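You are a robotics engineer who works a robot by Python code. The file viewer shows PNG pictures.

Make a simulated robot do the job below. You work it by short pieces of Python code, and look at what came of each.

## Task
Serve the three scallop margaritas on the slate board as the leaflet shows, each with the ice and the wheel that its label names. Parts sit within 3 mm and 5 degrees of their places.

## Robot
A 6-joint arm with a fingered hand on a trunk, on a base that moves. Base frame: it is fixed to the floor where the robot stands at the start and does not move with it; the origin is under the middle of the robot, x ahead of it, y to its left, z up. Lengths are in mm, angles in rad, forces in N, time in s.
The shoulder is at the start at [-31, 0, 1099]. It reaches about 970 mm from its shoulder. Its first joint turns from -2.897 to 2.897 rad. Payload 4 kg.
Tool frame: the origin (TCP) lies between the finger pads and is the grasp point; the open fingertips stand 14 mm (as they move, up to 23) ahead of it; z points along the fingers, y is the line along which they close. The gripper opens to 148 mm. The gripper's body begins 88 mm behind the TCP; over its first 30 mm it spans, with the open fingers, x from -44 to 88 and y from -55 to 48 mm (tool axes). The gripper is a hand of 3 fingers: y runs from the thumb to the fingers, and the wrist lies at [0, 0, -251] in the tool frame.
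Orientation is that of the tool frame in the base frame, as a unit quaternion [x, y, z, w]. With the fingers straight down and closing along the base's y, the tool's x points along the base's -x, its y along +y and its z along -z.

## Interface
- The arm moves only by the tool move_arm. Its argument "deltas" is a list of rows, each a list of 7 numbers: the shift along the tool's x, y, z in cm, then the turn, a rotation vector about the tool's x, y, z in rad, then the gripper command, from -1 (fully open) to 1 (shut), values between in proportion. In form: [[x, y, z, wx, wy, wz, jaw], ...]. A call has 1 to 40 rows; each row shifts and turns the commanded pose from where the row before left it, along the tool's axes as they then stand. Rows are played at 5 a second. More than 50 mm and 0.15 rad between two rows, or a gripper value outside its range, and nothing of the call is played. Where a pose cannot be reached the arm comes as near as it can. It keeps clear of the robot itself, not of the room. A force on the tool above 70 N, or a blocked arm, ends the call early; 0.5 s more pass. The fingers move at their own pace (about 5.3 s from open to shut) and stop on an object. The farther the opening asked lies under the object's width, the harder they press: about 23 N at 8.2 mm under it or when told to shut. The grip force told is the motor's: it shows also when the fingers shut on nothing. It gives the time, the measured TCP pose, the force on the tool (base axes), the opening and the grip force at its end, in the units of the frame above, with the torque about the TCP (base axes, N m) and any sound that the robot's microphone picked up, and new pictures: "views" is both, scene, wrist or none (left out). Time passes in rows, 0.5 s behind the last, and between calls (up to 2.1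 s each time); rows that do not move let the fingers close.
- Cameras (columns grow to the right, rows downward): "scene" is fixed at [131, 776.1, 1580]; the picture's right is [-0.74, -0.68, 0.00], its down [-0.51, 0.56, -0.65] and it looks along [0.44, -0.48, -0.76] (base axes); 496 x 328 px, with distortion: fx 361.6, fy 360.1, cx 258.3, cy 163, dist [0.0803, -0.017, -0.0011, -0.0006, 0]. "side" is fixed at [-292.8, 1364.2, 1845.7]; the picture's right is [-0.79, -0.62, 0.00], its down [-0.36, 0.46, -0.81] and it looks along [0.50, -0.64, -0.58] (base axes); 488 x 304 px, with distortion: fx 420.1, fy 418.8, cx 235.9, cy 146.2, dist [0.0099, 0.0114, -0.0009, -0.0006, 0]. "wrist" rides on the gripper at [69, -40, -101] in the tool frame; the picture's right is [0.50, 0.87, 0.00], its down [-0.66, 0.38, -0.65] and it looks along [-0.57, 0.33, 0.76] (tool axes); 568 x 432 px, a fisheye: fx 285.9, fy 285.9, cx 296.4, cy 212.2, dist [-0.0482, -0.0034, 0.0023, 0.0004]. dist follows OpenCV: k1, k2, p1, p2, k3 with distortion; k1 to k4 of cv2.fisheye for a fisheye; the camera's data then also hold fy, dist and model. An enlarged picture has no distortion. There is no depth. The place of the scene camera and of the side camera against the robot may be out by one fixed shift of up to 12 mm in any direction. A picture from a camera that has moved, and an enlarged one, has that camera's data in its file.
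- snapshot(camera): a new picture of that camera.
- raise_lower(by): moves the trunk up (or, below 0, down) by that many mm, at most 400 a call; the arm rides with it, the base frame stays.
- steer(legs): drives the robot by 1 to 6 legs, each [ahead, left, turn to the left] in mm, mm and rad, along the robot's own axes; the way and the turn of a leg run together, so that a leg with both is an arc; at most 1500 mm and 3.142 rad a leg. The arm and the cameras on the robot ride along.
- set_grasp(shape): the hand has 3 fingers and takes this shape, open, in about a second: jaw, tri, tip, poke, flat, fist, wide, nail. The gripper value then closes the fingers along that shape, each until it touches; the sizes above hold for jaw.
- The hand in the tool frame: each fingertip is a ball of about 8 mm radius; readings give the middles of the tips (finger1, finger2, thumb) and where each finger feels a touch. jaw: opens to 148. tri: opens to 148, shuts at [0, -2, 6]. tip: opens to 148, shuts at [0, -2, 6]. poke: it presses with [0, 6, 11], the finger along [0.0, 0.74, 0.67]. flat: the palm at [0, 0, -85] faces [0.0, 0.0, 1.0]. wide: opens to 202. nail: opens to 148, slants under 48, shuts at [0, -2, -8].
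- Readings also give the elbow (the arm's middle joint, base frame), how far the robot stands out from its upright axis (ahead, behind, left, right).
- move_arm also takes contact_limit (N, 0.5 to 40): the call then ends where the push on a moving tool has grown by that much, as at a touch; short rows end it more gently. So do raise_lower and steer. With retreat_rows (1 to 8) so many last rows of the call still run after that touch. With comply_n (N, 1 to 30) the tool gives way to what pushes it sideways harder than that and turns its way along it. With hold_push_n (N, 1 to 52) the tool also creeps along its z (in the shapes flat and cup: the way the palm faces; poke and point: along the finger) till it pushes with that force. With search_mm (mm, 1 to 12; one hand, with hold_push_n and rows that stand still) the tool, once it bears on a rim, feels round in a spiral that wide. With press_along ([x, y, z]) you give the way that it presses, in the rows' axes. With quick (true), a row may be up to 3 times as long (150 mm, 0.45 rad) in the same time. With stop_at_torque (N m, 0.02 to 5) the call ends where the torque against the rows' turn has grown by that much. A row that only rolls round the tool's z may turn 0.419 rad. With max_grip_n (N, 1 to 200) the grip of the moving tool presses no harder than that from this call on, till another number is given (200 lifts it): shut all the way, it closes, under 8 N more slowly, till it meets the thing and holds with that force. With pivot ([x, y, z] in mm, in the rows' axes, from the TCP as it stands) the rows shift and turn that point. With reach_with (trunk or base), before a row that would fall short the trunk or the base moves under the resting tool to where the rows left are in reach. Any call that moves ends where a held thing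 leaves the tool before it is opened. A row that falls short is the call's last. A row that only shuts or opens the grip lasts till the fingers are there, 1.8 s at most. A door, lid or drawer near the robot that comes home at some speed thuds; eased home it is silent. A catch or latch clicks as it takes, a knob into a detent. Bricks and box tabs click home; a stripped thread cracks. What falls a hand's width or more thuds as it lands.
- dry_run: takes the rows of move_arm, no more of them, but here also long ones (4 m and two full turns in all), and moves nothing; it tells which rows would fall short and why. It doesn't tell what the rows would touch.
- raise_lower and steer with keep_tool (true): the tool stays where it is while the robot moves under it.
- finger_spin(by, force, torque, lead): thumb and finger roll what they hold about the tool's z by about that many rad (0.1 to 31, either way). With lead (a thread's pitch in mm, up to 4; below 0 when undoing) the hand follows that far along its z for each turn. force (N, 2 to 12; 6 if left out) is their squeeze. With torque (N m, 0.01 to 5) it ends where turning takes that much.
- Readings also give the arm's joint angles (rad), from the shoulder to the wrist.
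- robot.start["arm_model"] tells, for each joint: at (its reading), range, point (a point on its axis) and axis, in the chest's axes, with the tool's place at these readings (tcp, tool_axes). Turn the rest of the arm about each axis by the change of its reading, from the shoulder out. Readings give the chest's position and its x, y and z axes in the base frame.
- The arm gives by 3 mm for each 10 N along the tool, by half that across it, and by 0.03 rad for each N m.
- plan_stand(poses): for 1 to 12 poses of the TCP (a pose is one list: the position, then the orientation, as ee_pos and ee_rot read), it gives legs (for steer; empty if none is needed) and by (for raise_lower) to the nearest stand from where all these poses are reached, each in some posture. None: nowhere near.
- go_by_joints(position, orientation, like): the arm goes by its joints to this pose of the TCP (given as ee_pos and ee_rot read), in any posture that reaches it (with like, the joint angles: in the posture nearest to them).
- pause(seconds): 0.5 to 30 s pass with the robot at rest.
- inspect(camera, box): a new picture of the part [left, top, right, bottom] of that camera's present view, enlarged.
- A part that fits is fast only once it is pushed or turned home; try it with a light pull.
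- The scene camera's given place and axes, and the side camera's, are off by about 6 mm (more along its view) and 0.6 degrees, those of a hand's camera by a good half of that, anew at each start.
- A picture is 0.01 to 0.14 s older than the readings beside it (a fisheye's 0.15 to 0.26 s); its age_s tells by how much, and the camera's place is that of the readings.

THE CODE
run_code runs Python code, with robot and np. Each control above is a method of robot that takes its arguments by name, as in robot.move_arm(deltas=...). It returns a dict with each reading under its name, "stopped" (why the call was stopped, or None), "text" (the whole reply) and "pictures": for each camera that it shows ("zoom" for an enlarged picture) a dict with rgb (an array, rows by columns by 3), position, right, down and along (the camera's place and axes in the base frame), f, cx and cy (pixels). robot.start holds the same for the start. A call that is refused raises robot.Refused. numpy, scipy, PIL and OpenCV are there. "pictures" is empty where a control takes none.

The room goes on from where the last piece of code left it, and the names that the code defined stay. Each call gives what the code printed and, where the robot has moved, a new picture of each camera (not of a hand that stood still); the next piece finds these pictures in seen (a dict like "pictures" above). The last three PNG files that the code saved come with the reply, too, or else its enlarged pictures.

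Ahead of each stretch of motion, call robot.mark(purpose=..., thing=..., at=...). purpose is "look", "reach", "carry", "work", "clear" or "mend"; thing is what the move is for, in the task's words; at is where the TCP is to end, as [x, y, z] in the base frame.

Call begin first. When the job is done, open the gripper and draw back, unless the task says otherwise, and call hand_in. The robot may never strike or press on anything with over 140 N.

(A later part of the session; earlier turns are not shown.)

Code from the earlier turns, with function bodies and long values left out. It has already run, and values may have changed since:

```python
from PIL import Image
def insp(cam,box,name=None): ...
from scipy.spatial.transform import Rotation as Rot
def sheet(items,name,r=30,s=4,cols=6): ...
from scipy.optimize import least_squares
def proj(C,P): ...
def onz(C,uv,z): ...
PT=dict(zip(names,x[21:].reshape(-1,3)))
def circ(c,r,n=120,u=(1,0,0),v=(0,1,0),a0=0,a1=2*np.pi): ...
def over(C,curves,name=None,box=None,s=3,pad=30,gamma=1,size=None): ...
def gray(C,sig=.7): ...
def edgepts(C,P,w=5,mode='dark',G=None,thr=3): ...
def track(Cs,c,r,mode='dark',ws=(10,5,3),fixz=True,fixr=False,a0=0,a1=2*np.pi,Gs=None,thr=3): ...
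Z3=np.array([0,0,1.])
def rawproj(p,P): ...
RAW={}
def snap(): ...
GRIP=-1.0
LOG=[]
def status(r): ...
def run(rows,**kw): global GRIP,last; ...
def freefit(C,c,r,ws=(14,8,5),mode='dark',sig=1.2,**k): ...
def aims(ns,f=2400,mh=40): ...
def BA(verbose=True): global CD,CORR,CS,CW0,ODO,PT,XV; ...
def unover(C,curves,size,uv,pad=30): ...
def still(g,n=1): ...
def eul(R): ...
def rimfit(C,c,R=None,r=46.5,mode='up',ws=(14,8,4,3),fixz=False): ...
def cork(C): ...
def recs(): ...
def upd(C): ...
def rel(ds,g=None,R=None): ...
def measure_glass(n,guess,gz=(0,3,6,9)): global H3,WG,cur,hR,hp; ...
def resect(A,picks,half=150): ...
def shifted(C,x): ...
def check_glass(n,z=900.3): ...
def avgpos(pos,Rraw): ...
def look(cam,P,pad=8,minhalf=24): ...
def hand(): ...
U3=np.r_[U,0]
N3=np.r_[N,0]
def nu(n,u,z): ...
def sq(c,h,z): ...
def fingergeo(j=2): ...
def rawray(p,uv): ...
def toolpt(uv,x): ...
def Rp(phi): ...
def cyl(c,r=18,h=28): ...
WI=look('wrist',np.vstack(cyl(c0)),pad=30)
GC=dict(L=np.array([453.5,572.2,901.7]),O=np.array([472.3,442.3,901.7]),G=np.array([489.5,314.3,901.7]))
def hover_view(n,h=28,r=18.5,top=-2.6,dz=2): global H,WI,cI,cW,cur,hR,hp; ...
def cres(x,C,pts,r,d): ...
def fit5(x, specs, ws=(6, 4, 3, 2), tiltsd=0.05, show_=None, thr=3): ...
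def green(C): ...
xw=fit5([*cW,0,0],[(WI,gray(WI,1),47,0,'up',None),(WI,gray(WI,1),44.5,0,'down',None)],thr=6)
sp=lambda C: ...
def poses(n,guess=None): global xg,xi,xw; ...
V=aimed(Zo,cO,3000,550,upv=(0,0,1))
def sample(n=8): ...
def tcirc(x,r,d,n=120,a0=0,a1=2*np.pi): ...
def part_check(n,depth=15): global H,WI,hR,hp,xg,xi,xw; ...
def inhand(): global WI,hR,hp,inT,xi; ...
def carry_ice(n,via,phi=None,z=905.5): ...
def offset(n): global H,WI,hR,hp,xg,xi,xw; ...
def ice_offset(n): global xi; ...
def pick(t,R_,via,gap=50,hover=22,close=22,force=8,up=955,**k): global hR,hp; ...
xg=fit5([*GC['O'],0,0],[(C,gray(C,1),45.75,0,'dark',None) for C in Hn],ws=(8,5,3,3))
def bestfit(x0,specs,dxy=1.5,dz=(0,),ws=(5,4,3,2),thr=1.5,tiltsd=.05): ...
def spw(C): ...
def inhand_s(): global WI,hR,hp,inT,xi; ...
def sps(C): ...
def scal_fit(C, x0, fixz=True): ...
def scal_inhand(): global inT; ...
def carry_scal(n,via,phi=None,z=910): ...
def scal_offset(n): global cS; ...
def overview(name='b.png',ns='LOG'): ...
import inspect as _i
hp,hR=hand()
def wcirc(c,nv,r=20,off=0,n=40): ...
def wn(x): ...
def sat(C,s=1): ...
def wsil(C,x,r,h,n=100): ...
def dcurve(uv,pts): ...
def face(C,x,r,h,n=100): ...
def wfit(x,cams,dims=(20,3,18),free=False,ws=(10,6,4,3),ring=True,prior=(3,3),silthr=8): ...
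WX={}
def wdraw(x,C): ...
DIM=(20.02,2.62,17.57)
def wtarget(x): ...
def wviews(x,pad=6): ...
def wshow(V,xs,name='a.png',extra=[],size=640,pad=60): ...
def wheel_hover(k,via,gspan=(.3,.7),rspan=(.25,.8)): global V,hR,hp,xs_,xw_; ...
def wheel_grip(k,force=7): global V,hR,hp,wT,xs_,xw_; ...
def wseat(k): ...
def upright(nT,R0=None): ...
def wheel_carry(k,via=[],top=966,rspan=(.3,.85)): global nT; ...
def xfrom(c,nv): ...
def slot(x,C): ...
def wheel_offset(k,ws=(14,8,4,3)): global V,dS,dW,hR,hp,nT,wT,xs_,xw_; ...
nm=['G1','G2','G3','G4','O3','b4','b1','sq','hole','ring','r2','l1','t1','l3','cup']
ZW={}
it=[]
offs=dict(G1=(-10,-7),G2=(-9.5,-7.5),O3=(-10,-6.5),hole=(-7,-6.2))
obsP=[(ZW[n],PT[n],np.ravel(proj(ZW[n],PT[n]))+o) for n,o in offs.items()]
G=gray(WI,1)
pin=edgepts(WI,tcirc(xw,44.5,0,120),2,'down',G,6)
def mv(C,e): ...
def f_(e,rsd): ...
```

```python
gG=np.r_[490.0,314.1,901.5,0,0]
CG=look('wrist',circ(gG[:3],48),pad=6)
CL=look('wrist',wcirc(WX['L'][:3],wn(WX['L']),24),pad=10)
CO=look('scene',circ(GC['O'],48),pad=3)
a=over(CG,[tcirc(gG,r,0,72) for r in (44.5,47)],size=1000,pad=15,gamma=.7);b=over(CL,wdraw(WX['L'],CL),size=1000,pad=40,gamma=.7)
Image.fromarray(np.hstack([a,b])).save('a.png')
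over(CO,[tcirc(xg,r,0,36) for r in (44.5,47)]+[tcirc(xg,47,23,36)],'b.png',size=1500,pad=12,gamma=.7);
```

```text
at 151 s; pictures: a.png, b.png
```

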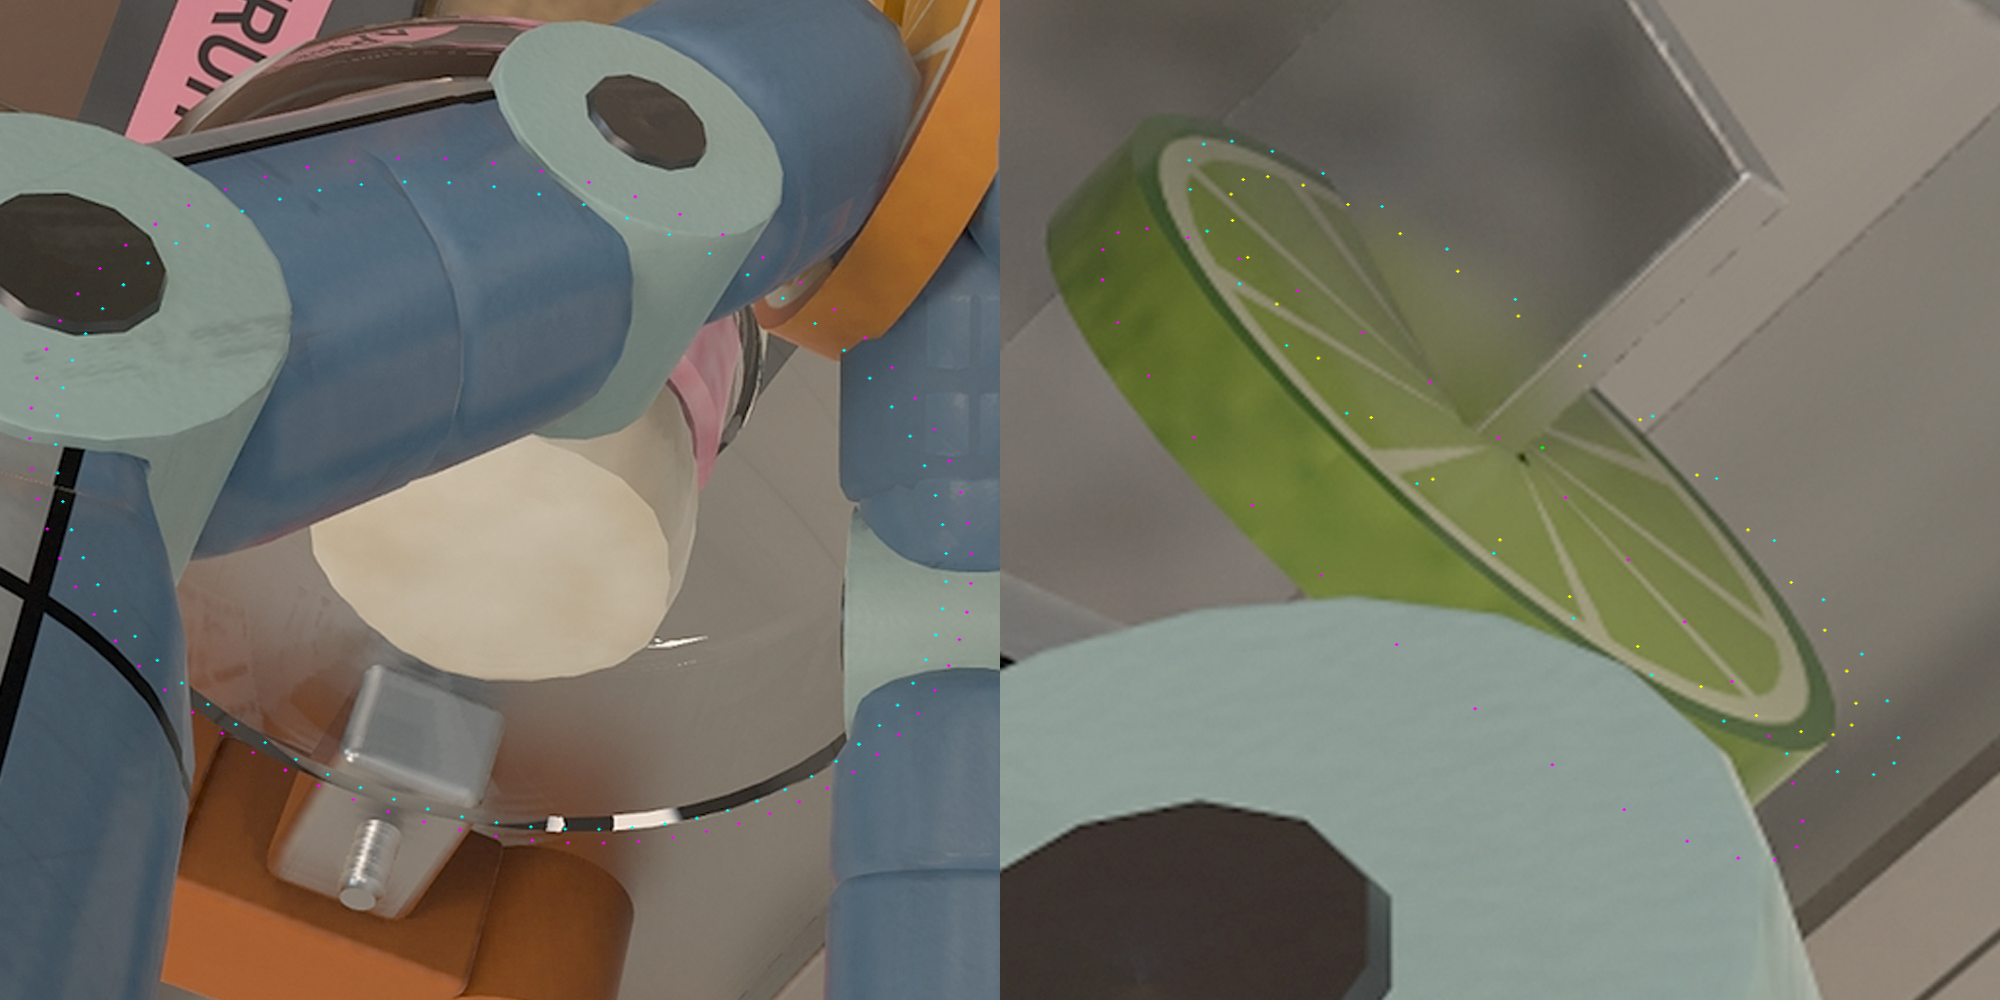

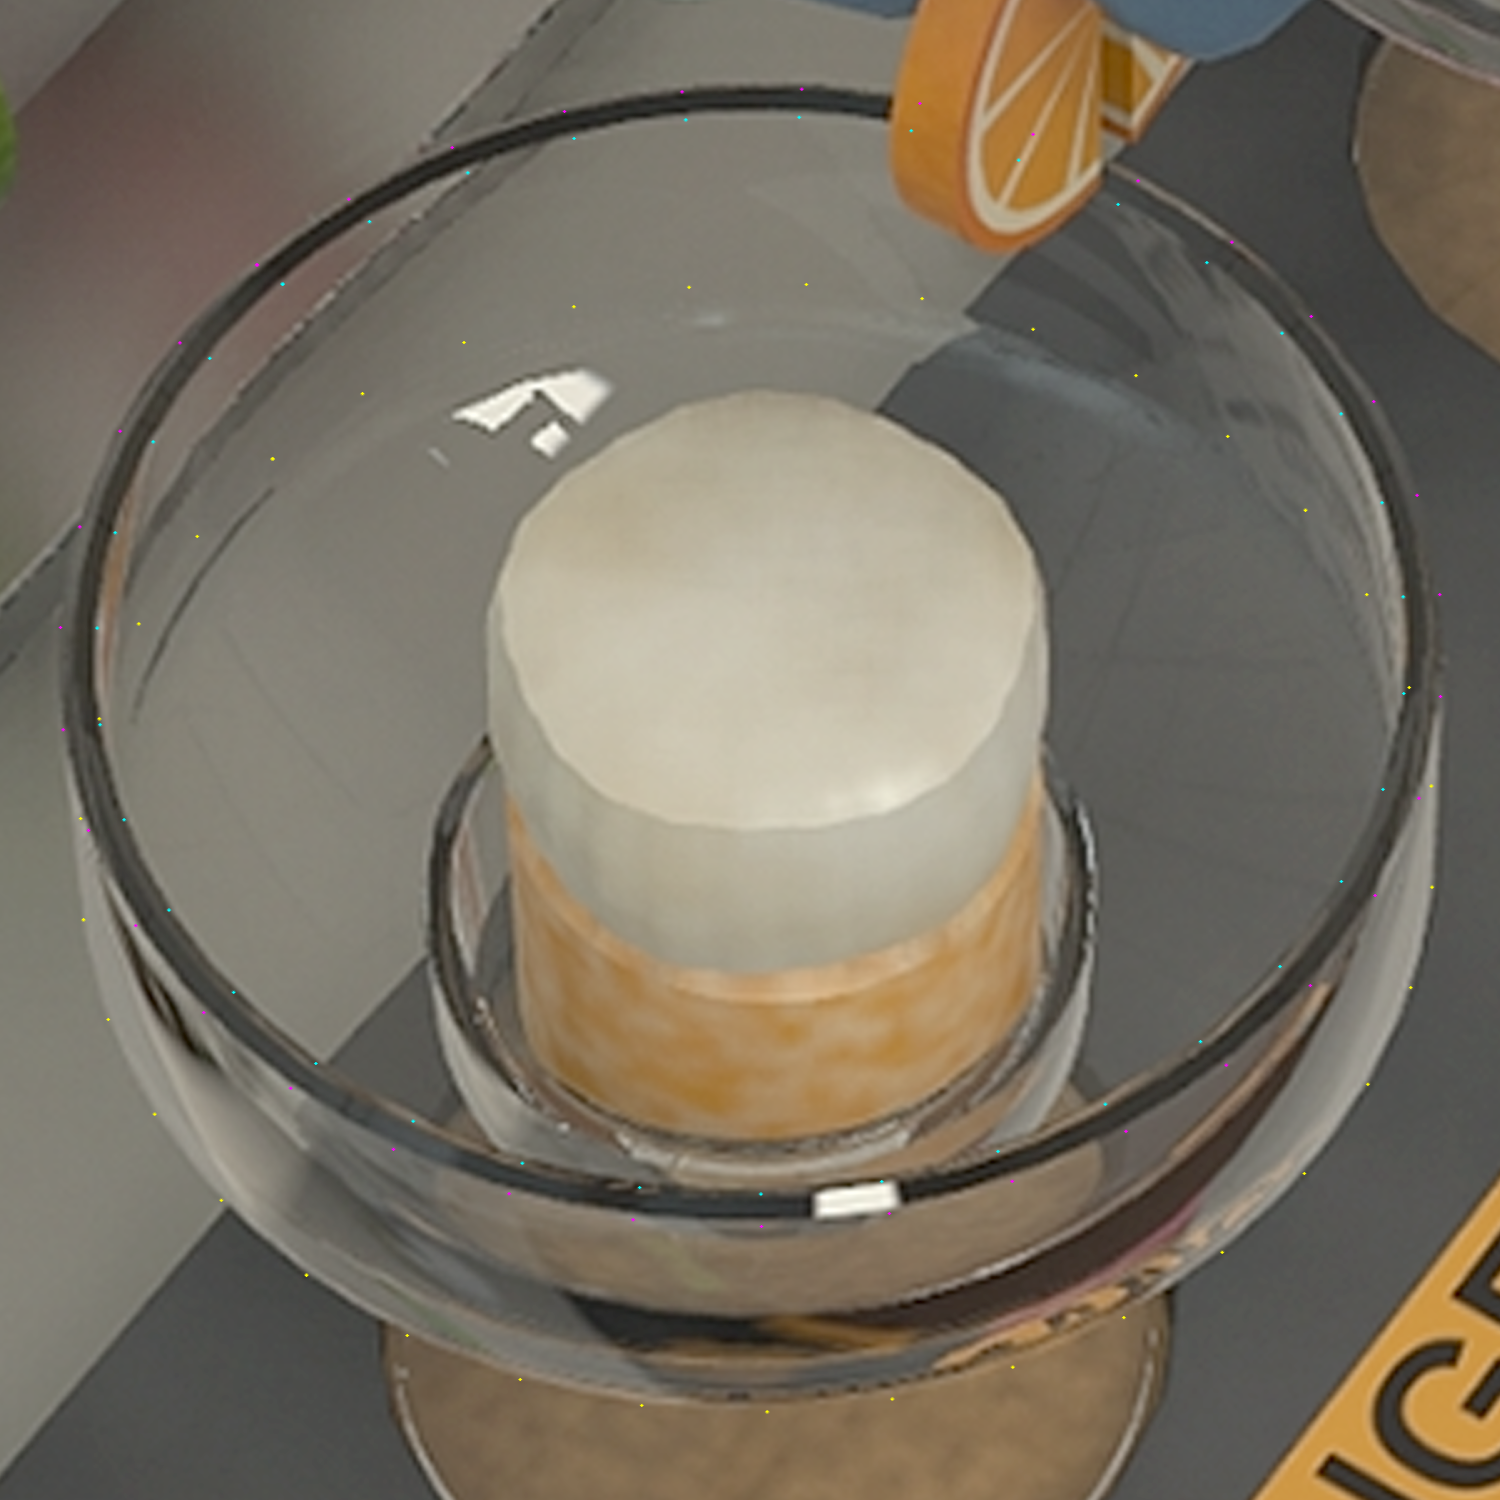

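```python
x0=WX['L'].copy();x0[:3]+=[-2,-1.5,0];xl=wfit(x0,[CL],DIM,ws=(8,5,3,2),prior=(.3,.3))
obs2=obsP+[(CL,WX['L'][:3],np.ravel(proj(CL,xl[:3])))]
a0=np.arctan2(*(gG[:3]-CG['position'])[[1,0]])
pg=edgepts(CG,tcirc(gG+[-1,0,-2,0,0],45.75,0,30,a0+.05,a0+.8),8,'dark',gray(CG,1),15)
pg=np.vstack([pg,edgepts(CG,tcirc(gG+[-1,0,-2,0,0],45.75,0,10,a0-.95,a0-.6),6,'dark',gray(CG,1),3)]);print(len(pg))
def f_(e,rsd):
    r=[(np.ravel(proj(mv(C,e),P))-uv)*np.linalg.norm(C['position']-P)/C['f']/.25 for C,P,uv in obs2]
    return np.r_[np.concatenate(r),cres(np.r_[gG[:3]+e[7:10],0,0],mv(CG,e),pg,45.6,0)/1.2,cres(np.r_[xg[:3]+e[7:10],0,0],mv(WI,e),pin,e[6],0)/.3,e[3:6]/.004,(e[6]-44.5)/rsd,e[7:10]/1.]
for rsd in (10,.05):
    s=least_squares(f_,np.r_[np.zeros(6),44.5,0,0,0],args=(rsd,),loss='soft_l1',x_scale=[1,1,1,.005,.005,.005,1,1,1,1]);print(s.x[:3].round(2),np.degrees(s.x[3:6]).round(2),s.x[6:].round(2),'cost',round(s.cost,1),s.fun[:10].round(1),np.median(s.fun[10:10+len(pg)]).round(2),np.sqrt(np.diag(np.linalg.inv(s.jac.T@s.jac))).round(3))
    Cw=mv(V['wrist'],s.x);x0=xw_.copy();x0[:3]+=s.x[:3];xj=wfit(x0,[Cw],DIM,ws=(8,4,3));print((np.array([N3,U3,Z3])@(xj[:3]-xg[:3]-s.x[7:])).round(2))
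for c in ('scene','side'):
    xj=wfit(xs_,[V[c]],DIM,ws=(6,4,3),free=True)
```

```text
wheel [593.27 419.6  839.09   7.26  -1.1   20.02   2.62  17.57] [('s', 50, 0.1), ('r', 77, 0.05)]
19
[1.76 0.77 1.46] [0.   0.08 0.04] [44.22  0.55 -0.57 -0.13] cost 12.9 [-0.3 -0.  -0.1  0.5  0.3  1.  -0.7 -0.4  1.  -1.2] 0.04 [0.81  0.459 0.642 0.002 0.003 0.001 0.151 0.35  0.261 0.46 ]
wheel [481.61 399.31 928.72 -81.17  -0.16  20.02   2.62  17.57] [('s', 82, 0.07), ('r', 65, 0.07)]
[  3.12 -43.43  27.4 ]
[1.75 0.42 2.03] [0.12 0.06 0.02] [44.47  0.74 -0.74 -0.42] cost 14.3 [-0.3 -0.2  0.1  0.4  0.3  1.  -0.4  0.1  0.3 -2.4] 0.34 [0.817 0.466 0.476 0.002 0.003 0.001 0.058 0.325 0.239 0.41 ]
wheel [481.6  399.2  929.2  -81.15  -0.14  20.02   2.62  17.57] [('s', 82, 0.06), ('r', 63, 0.06)]
[  2.94 -43.34  28.17]
wheel [480.8  398.66 925.48 -80.99   0.01  19.93   2.6   17.76] [('s', 67, 0.06), ('r', 72, 0.07)]
wheel [480.78 398.66 925.44 -81.34  -0.02  19.91   2.63  17.5 ] [('s', 73, 0.08), ('r', 72, 0.1)]
at 151 s; pictures: none, as the robot has not moved
```

```python
r=snap();print(r['text'][:600]);print({k:v for k,v in RAW['wrist'].items() if k!='rgb'})
WI0,V0=WI,V
wheel_offset('O')
print({k:v for k,v in V['wrist'].items() if k not in('rgb',)})
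tp=hp+hR.apply(np.array([[8.0,4.8,5.3],[-5.5,5.4,6.7],[-0.4,-11.5,5.7]]))
cam=np.array([WI['position']]);Hh={c:look(c,np.vstack([tp,cam,circ(hp,60)]),pad=5) for c in ('scene','side')}
Image.fromarray(np.hstack([over(C,[tp,cam,np.array([hp+hR.apply([69,-40,-101])])],size=900,pad=90,gamma=.7) for C in Hh.values()])).save('b.png')
```

```text
taken
{'position': array([ 440.3,  462.9, 1046.2]), 'right': array([ 0.7823,  0.6208, -0.0506]), 'down': array([ 0.506, -0.586,  0.633]), 'along': array([ 0.3634, -0.5207, -0.7726]), 'f': 285.9, 'cx': 296.4, 'cy': 212.2, 'fy': 285.9, 'dist': array([-0.0482, -0.0034,  0.0023,  0.0004]), 'model': 'fisheye', 'age_s': 0.185}
hand [483.8 399.8 944.1] n,u= 534.4 329.1
glass wrist fit [471.2  441.01 899.05] tilt deg [-0.2   0.33] [(47, 0.0), (94, 0.0)]
glass scene fit [471.96 442.45 901.45] tilt deg [ 0.01 -0.1 ] [(94, 0.01), (100, -0.01)]
wheel [479.99 398.52 927.32 -81.11  -0.1   20.02   2.62  17.57] [('s', 79, 0.04), ('r', 63, 0.07)]
wheel [480.76 398.65 925.47 -81.24   0.06  20.02   2.62  17.57] [('s', 68, 0.06), ('r', 69, 0.07), ('s', 73, 0.09), ('r', 71, 0.1)]
wheel in tool [-0.66 -3.   17.  ] [ 0.008  0.998 -0.055]
wheel - glass (n,u,z): wrist [  2.83 -43.29  28.27] scene [  2.66 -44.6   24.03] yaw err 0.9 0.8
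{'position': array([ 440.58153518,  463.5331545 , 1050.22424976]), 'right': array([ 0.7823,  0.6208, -0.0506]), 'down': array([ 0.506, -0.586,  0.633]), 'along': array([ 0.3634, -0.5207, -0.7726]), 'f': 1112.1, 'cx': 302.5, 'cy': 433.7, 'age_s': 0.185, 'Rraw': array([[ 0.78229087,  0.50596774,  0.36334232],
       [ 0.62085812, -0.58598414, -0.52072813],
       [-0.0505588 ,  0.63294489, -0.77254422]]), 'pos0': array([ 439.50284935,  463.08869247, 1046.67927805]), 'avg': 1, 'R': array([[ 0.78371023,  0.50743228,  0.3582049 ],
       [ 0.61857713, -0.58542942, -0.52405603],
       [-0.05621926,  0.63228543, -0.77269303]]), 'k': 'W'}
at 151 s; pictures: a.png, b.png
```

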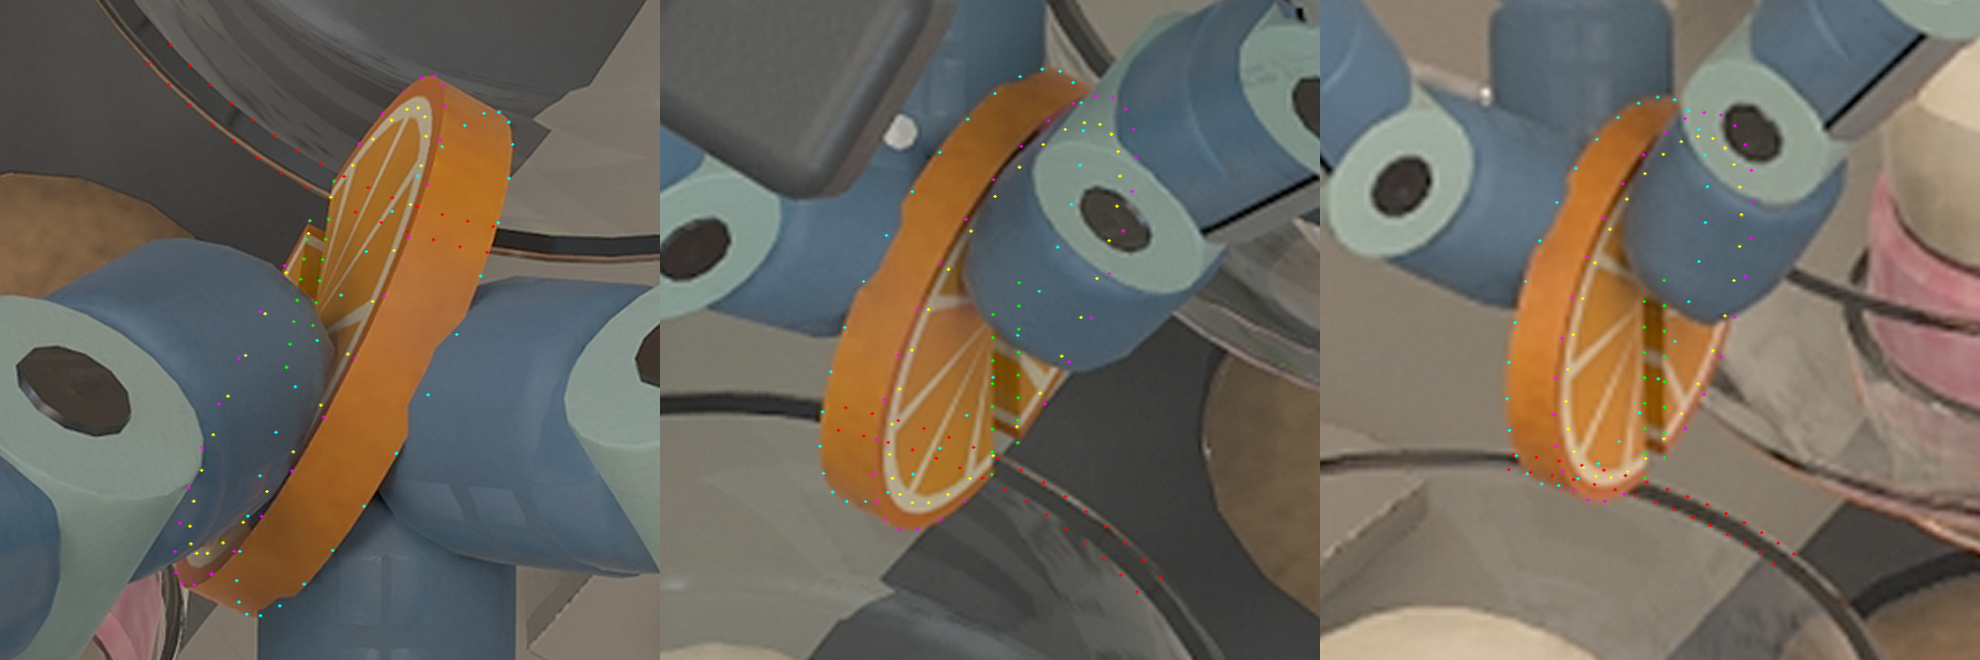

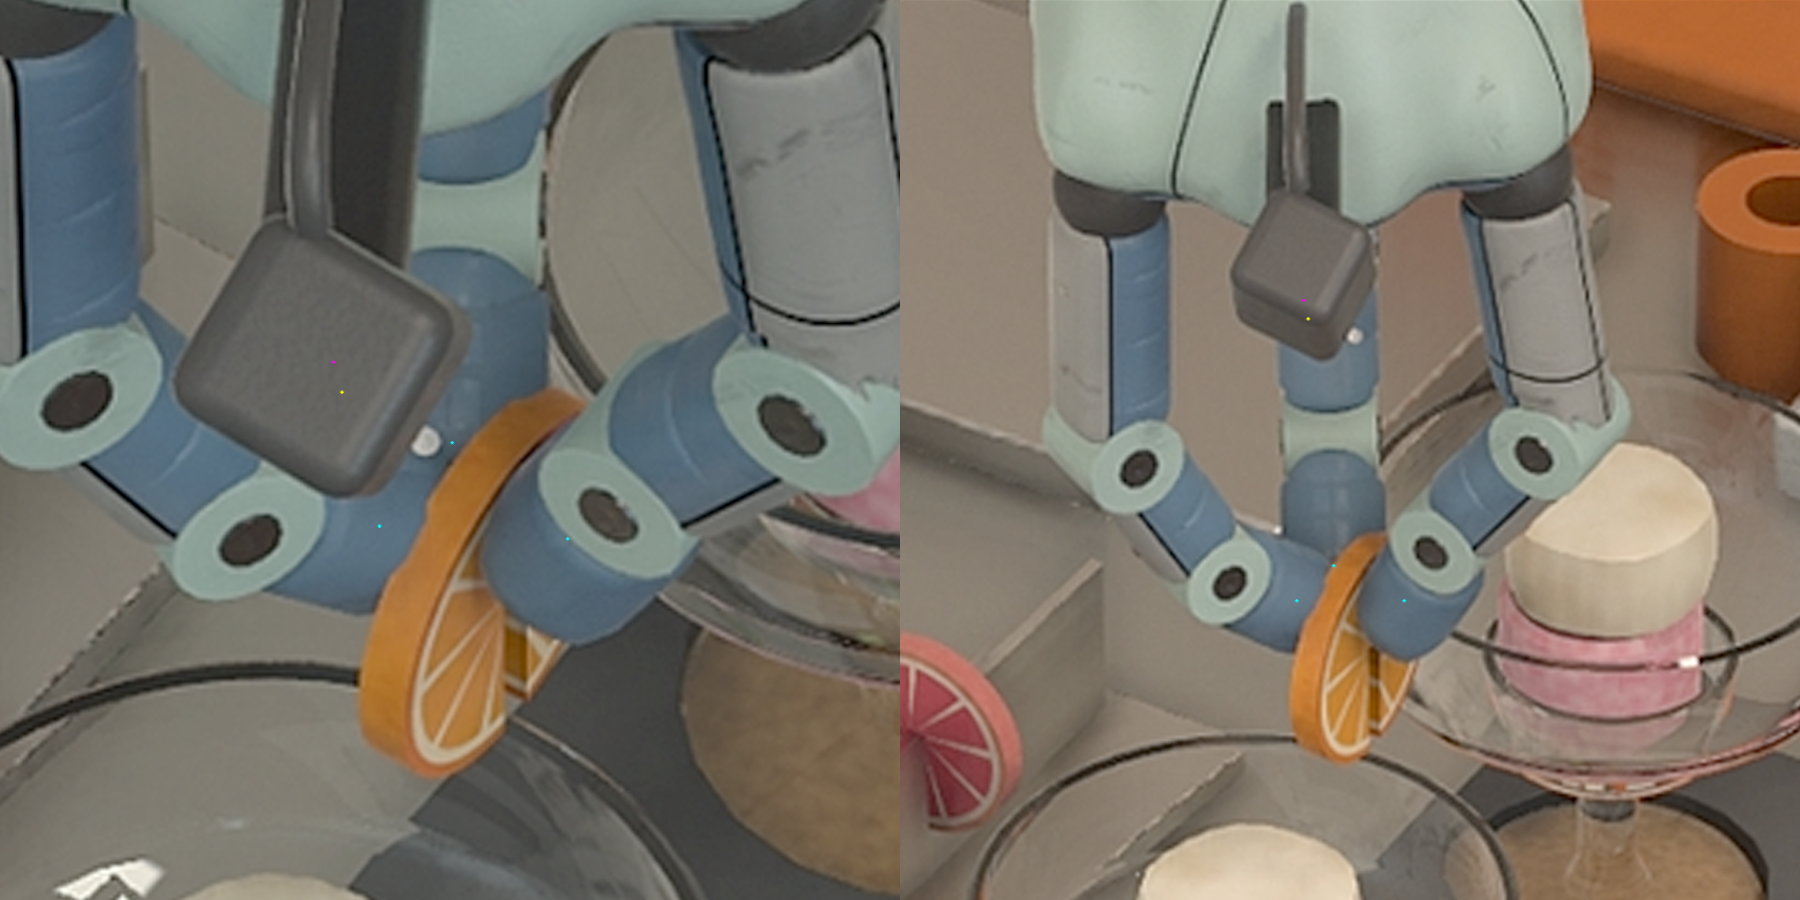

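```python
last=robot.pause(seconds=.5);LOG.append(last);status(last);wheel_offset('O')
```

```text
t 151.1 pos [483.0, 400.0, 944.9] yaw,ty,tx [-81.46   3.21  -0.57] F [-0.2, -0.8, -0.5] M [0.0, -0.05, 0.0] gap 3.7 gf 6.9 stop None
  tips [[8.0, 4.8, 5.3], [-5.5, 5.4, 6.7], [-0.4, -11.5, 5.7]] q [-0.782, 0.241, 0.0, 2.101, -0.113, 0.738, 0.717] chest [166.4, 119.3, 1104.2]
   ['mean force: [0.09, -0.1, -0.01]', 'touch: [[4.2, 1.7, 5.8], [-3.0, 1.7, 6.2], [-0.3, -6.0, 5.3]]']
hand [483.8 399.8 944.4] n,u= 534.5 329.0
glass wrist fit [472.06 441.12 902.13] tilt deg [-0.07  0.33] [(52, -0.06), (94, 0.0)]
glass scene fit [471.92 442.48 901.5 ] tilt deg [-0.02 -0.1 ] [(93, 0.0), (100, -0.01)]
wheel [479.99 398.53 927.73 -81.12  -0.1   20.02   2.62  17.57] [('s', 79, 0.05), ('r', 64, 0.07)]
wheel [480.89 398.54 925.51 -81.14   0.08  20.02   2.62  17.57] [('s', 68, 0.06), ('r', 70, 0.08), ('s', 71, 0.1), ('r', 71, 0.1)]
wheel in tool [-0.63 -3.04 16.91] [ 0.008  0.999 -0.054]
wheel - glass (n,u,z): wrist [  1.96 -43.28  25.6 ] scene [  2.8  -44.76  24.01] yaw err 0.9 0.9
at 151 s; pictures: scene, wrist, side, a.png
```

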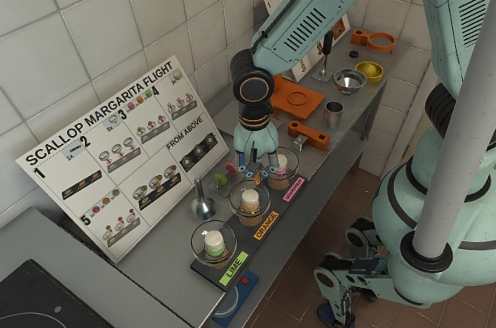

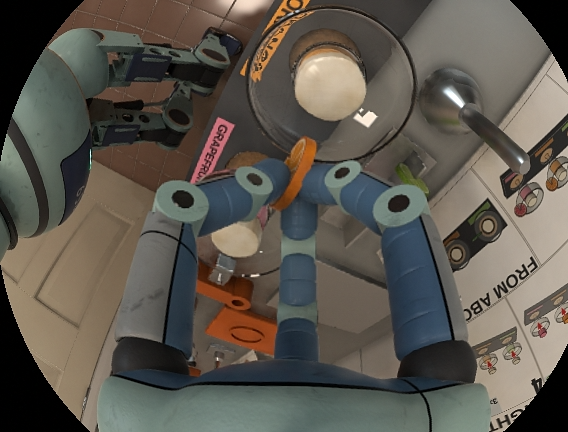

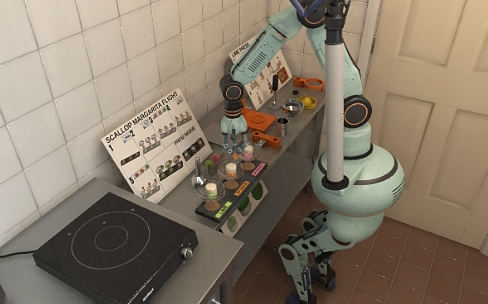

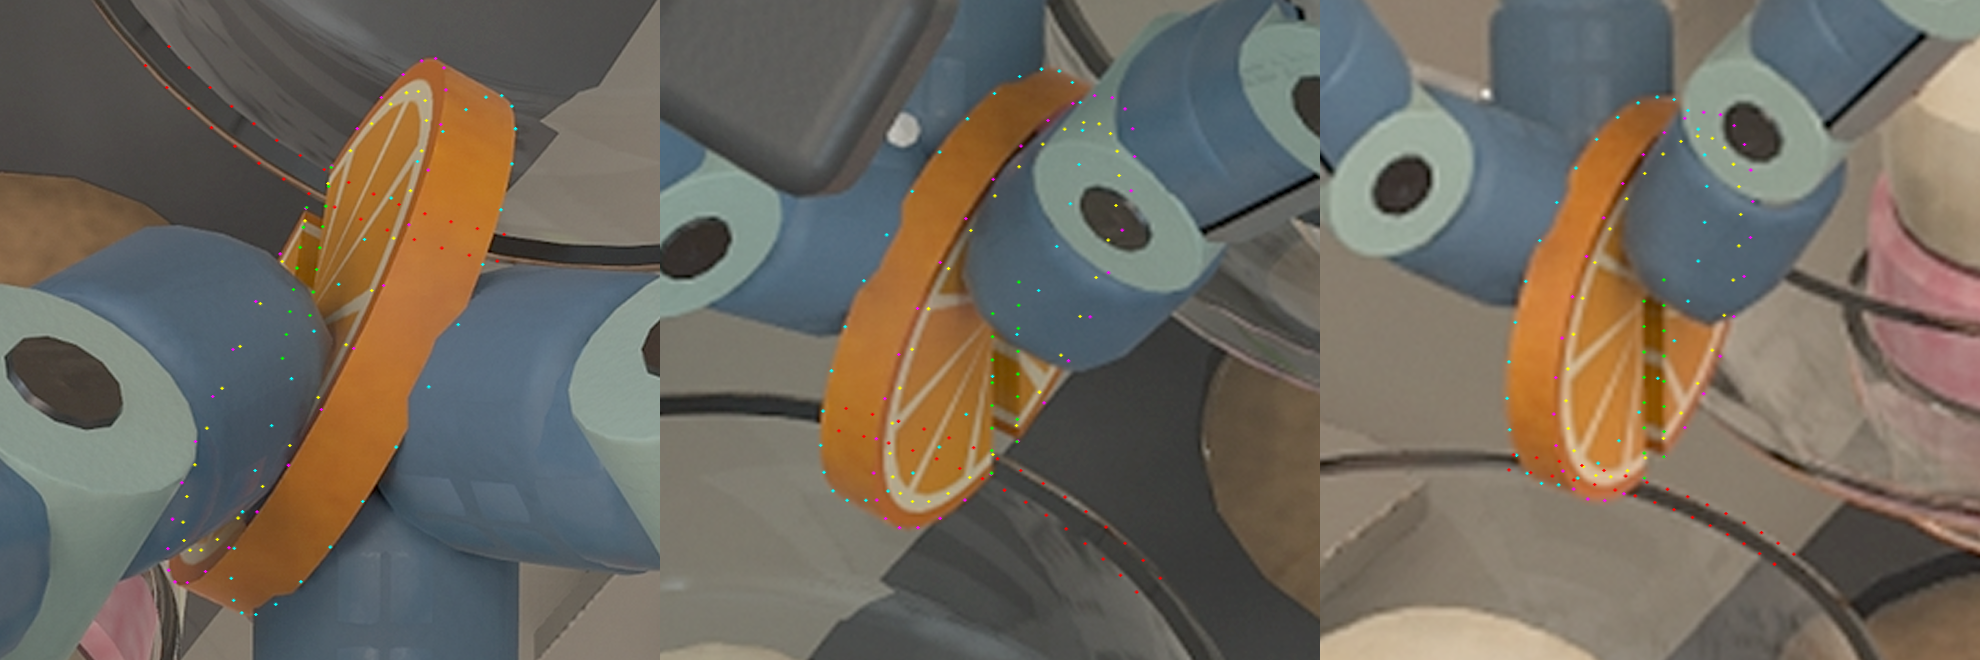

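```python
def nudge(d,n=3,yaw=0,rest=2,**kw):
    rows=rel([nu(*d)/n]*n);w=Rot.from_quat(last['ee_rot']).inv().apply([0,0,np.radians(yaw)/n])
    for r_ in rows: r_[3:6]=map(float,w)
    return run(rows+still(GRIP,rest) if rest else rows,**kw)
nudge([-2.5,-1.75,-3.0],yaw=-.8);wheel_offset('O')
```

```text
t 152.2 pos [481.4, 397.0, 941.5] yaw,ty,tx [-82.45   3.22  -0.38] F [0.3, -0.9, 0.4] M [0.0, -0.01, -0.04] gap 3.8 gf 6.7 stop None
  tips [[8.0, 4.8, 5.3], [-6.4, 5.1, 4.9], [-0.4, -11.5, 5.7]] q [-0.782, 0.239, 0.0, 2.115, -0.115, 0.724, 0.737] chest [166.4, 119.3, 1104.2]
   ['mean force: [-0.09, -0.47, 0.13]', 'touch: [[4.2, 1.9, 5.2], [-3.6, 2.1, 6.8], [-0.4, -6.0, 6.9]]', "joints allow a turn about the tool's z of: [2.269, -3.665]"]
hand [481.8 397.  941.8] n,u= 532.1 326.6
glass wrist fit [472.53 440.63 902.36] tilt deg [-0.15  0.32] [(42, -0.01), (92, -0.0)]
glass scene fit [471.98 442.44 901.42] tilt deg [ 0.05 -0.1 ] [(93, -0.01), (99, -0.02)]
wheel [478.05 395.58 924.96 -82.43   0.46  20.02   2.62  17.57] [('s', 81, 0.05), ('r', 66, 0.07)]
wheel [478.37 396.37 922.77 -82.36   0.53  20.02   2.62  17.57] [('s', 68, 0.06), ('r', 69, 0.08), ('s', 74, 0.11), ('r', 73, 0.11)]
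wheel in tool [-0.91 -2.98 16.99] [ 0.001  0.998 -0.062]
wheel - glass (n,u,z): wrist [ -0.76 -45.38  22.59] scene [ -0.03 -46.51  21.35] yaw err -0.4 -0.3
at 152 s; pictures: scene, wrist, side, a.png
```

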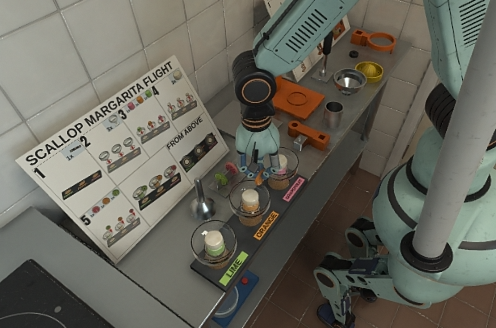

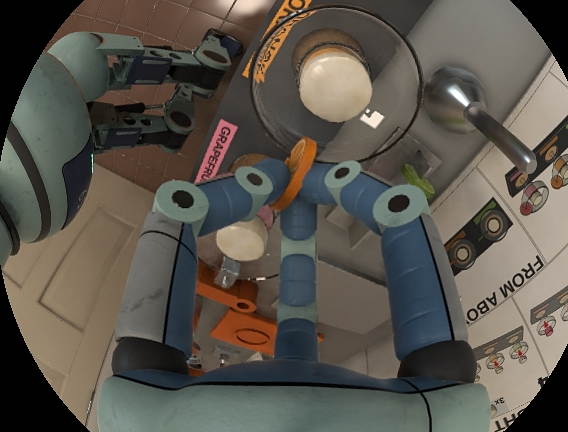

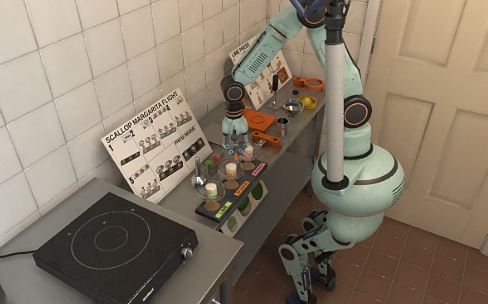

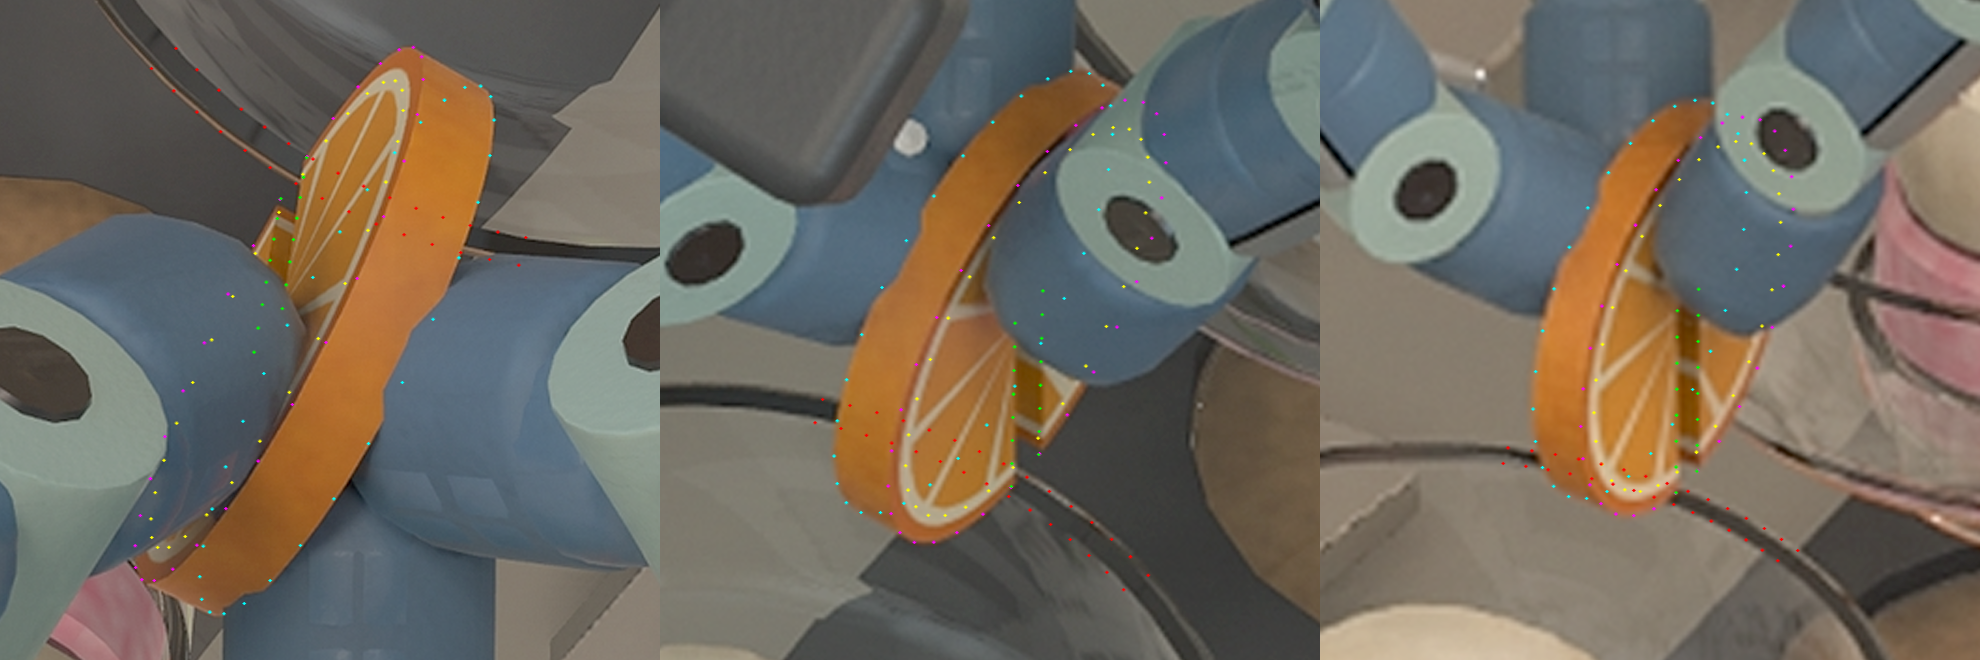

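```python
run(rel([[0,0,-1],[0,0,-.9],[0,0,-.9],[0,0,-1],[0,0,-1.3],[0,0,-1.6],[0,0,-1.6]])+still(GRIP,1),contact_limit=1.2);wheel_offset('O')
```

```text
t 154.0 pos [481.1, 397.5, 932.4] yaw,ty,tx [-82.44   3.21  -0.54] F [0.4, -0.3, -0.2] M [-0.03, 0.0, -0.05] gap 3.8 gf 7.0 stop None
  tips [[8.0, 4.8, 5.3], [-6.4, 5.1, 4.9], [-0.4, -11.5, 5.7]] q [-0.78, 0.257, 0.0, 2.121, -0.117, 0.703, 0.738] chest [166.4, 119.3, 1104.1]
   ['touch: [[3.6, 2.3, 5.2], [-4.0, 2.3, 5.8], [-0.3, -6.2, 5.5]]', "joints allow a turn about the tool's z of: [2.269, -3.665]"]
hand [481.1 397.9 933. ] n,u= 531.5 327.6
glass wrist fit [471.69 441.37 901.97] tilt deg [0.09 0.44] [(55, -0.3), (84, 0.01)]
glass scene fit [471.88 442.54 901.57] tilt deg [-0.01 -0.09] [(95, -0.03), (95, -0.02)]
wheel [477.28 396.6  916.46 -82.44   0.48  20.02   2.62  17.57] [('s', 79, 0.06), ('r', 64, 0.08)]
wheel [478.59 396.35 914.15 -82.41   0.57  20.02   2.62  17.57] [('s', 68, 0.07), ('r', 70, 0.07), ('s', 71, 0.12), ('r', 67, 0.12)]
wheel in tool [-0.77 -2.99 16.72] [ 0.002  0.998 -0.064]
wheel - glass (n,u,z): wrist [ -0.65 -45.11  14.5 ] scene [  0.26 -46.67  12.58] yaw err -0.4 -0.4
at 154 s; pictures: scene, wrist, side, a.png
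```

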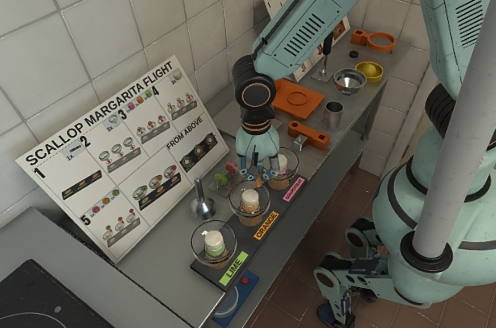

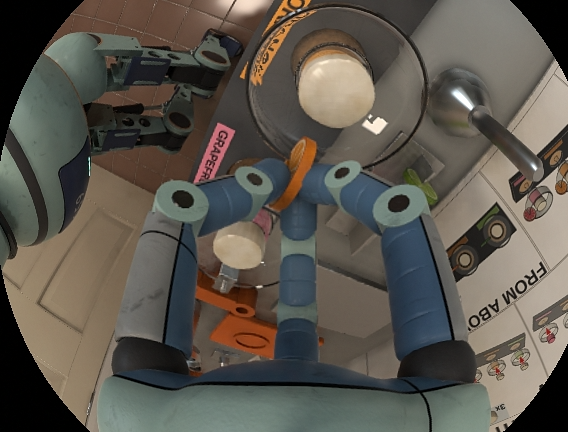

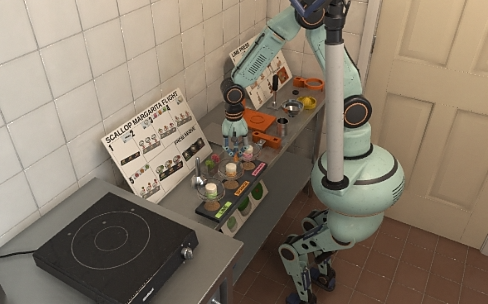

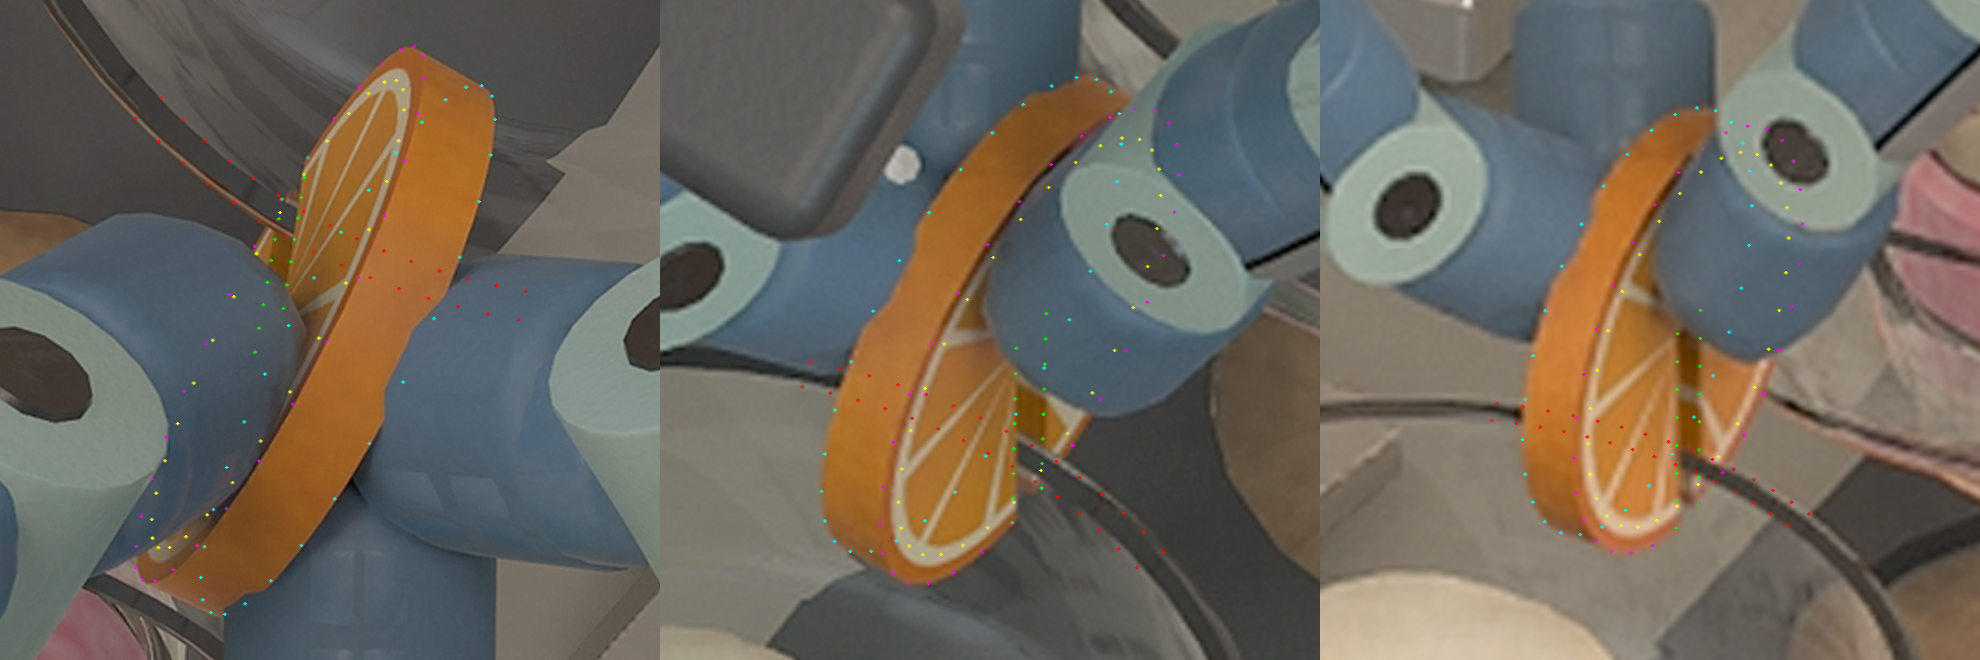

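```python
run(rel([[0,0,-d] for d in (2.5,3.5,3.5,2.2,1.3,.8,.6,.5,.5,.4)]),contact_limit=1.2);wheel_offset('O')
```

```text
t 156.7 pos [482.0, 397.8, 917.7] yaw,ty,tx [-82.44   3.21  -0.54] F [-0.4, 0.0, 0.4] M [0.0, 0.01, 0.01] gap 4.2 gf 7.0 stop stopped in row 10: the force on the tool changed by as much as was asked; the commanded pose now lies on the row's line, as far along as the tool got
  tips [[8.0, 4.8, 5.3], [-6.4, 5.1, 4.9], [-0.4, -11.5, 5.7]] q [-0.775, 0.288, 0.0, 2.129, -0.122, 0.661, 0.742] chest [166.4, 119.3, 1104.1]
   ['touch: [[4.0, 1.9, 5.4], [-3.7, 1.9, 5.7], [0.4, -6.2, 5.5]]', "joints allow a turn about the tool's z of: [2.269, -3.665]", "stopped in row 10: the force on the tool changed by as much as was asked; the commanded pose now lies on the row's line, as far along as the tool got"]
hand [482.  397.9 917.8] n,u= 532.4 327.4
glass wrist fit [472.63 441.38 902.1 ] tilt deg [0.36 0.58] [(47, -0.22), (81, 0.01)]
glass scene fit [471.87 442.78 901.53] tilt deg [ 0.35 -0.05] [(85, -0.08), (95, -0.02)]
wheel [478.3  396.51 901.2  -82.26   0.59  20.02   2.62  17.57] [('s', 82, 0.07), ('r', 62, 0.11)]
wheel [478.72 396.86 899.24 -80.94   0.91  20.02   2.62  17.57] [('s', 64, 0.17), ('r', 72, 0.09), ('s', 60, 0.18), ('r', 73, 0.19)]
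wheel in tool [-0.82 -2.99 16.74] [ 0.005  0.998 -0.064]
wheel - glass (n,u,z): wrist [ -0.59 -45.22  -0.9 ] scene [  0.44 -46.43  -2.29] yaw err -0.2 1.1
at 157 s; pictures: scene, wrist, side, a.png
```

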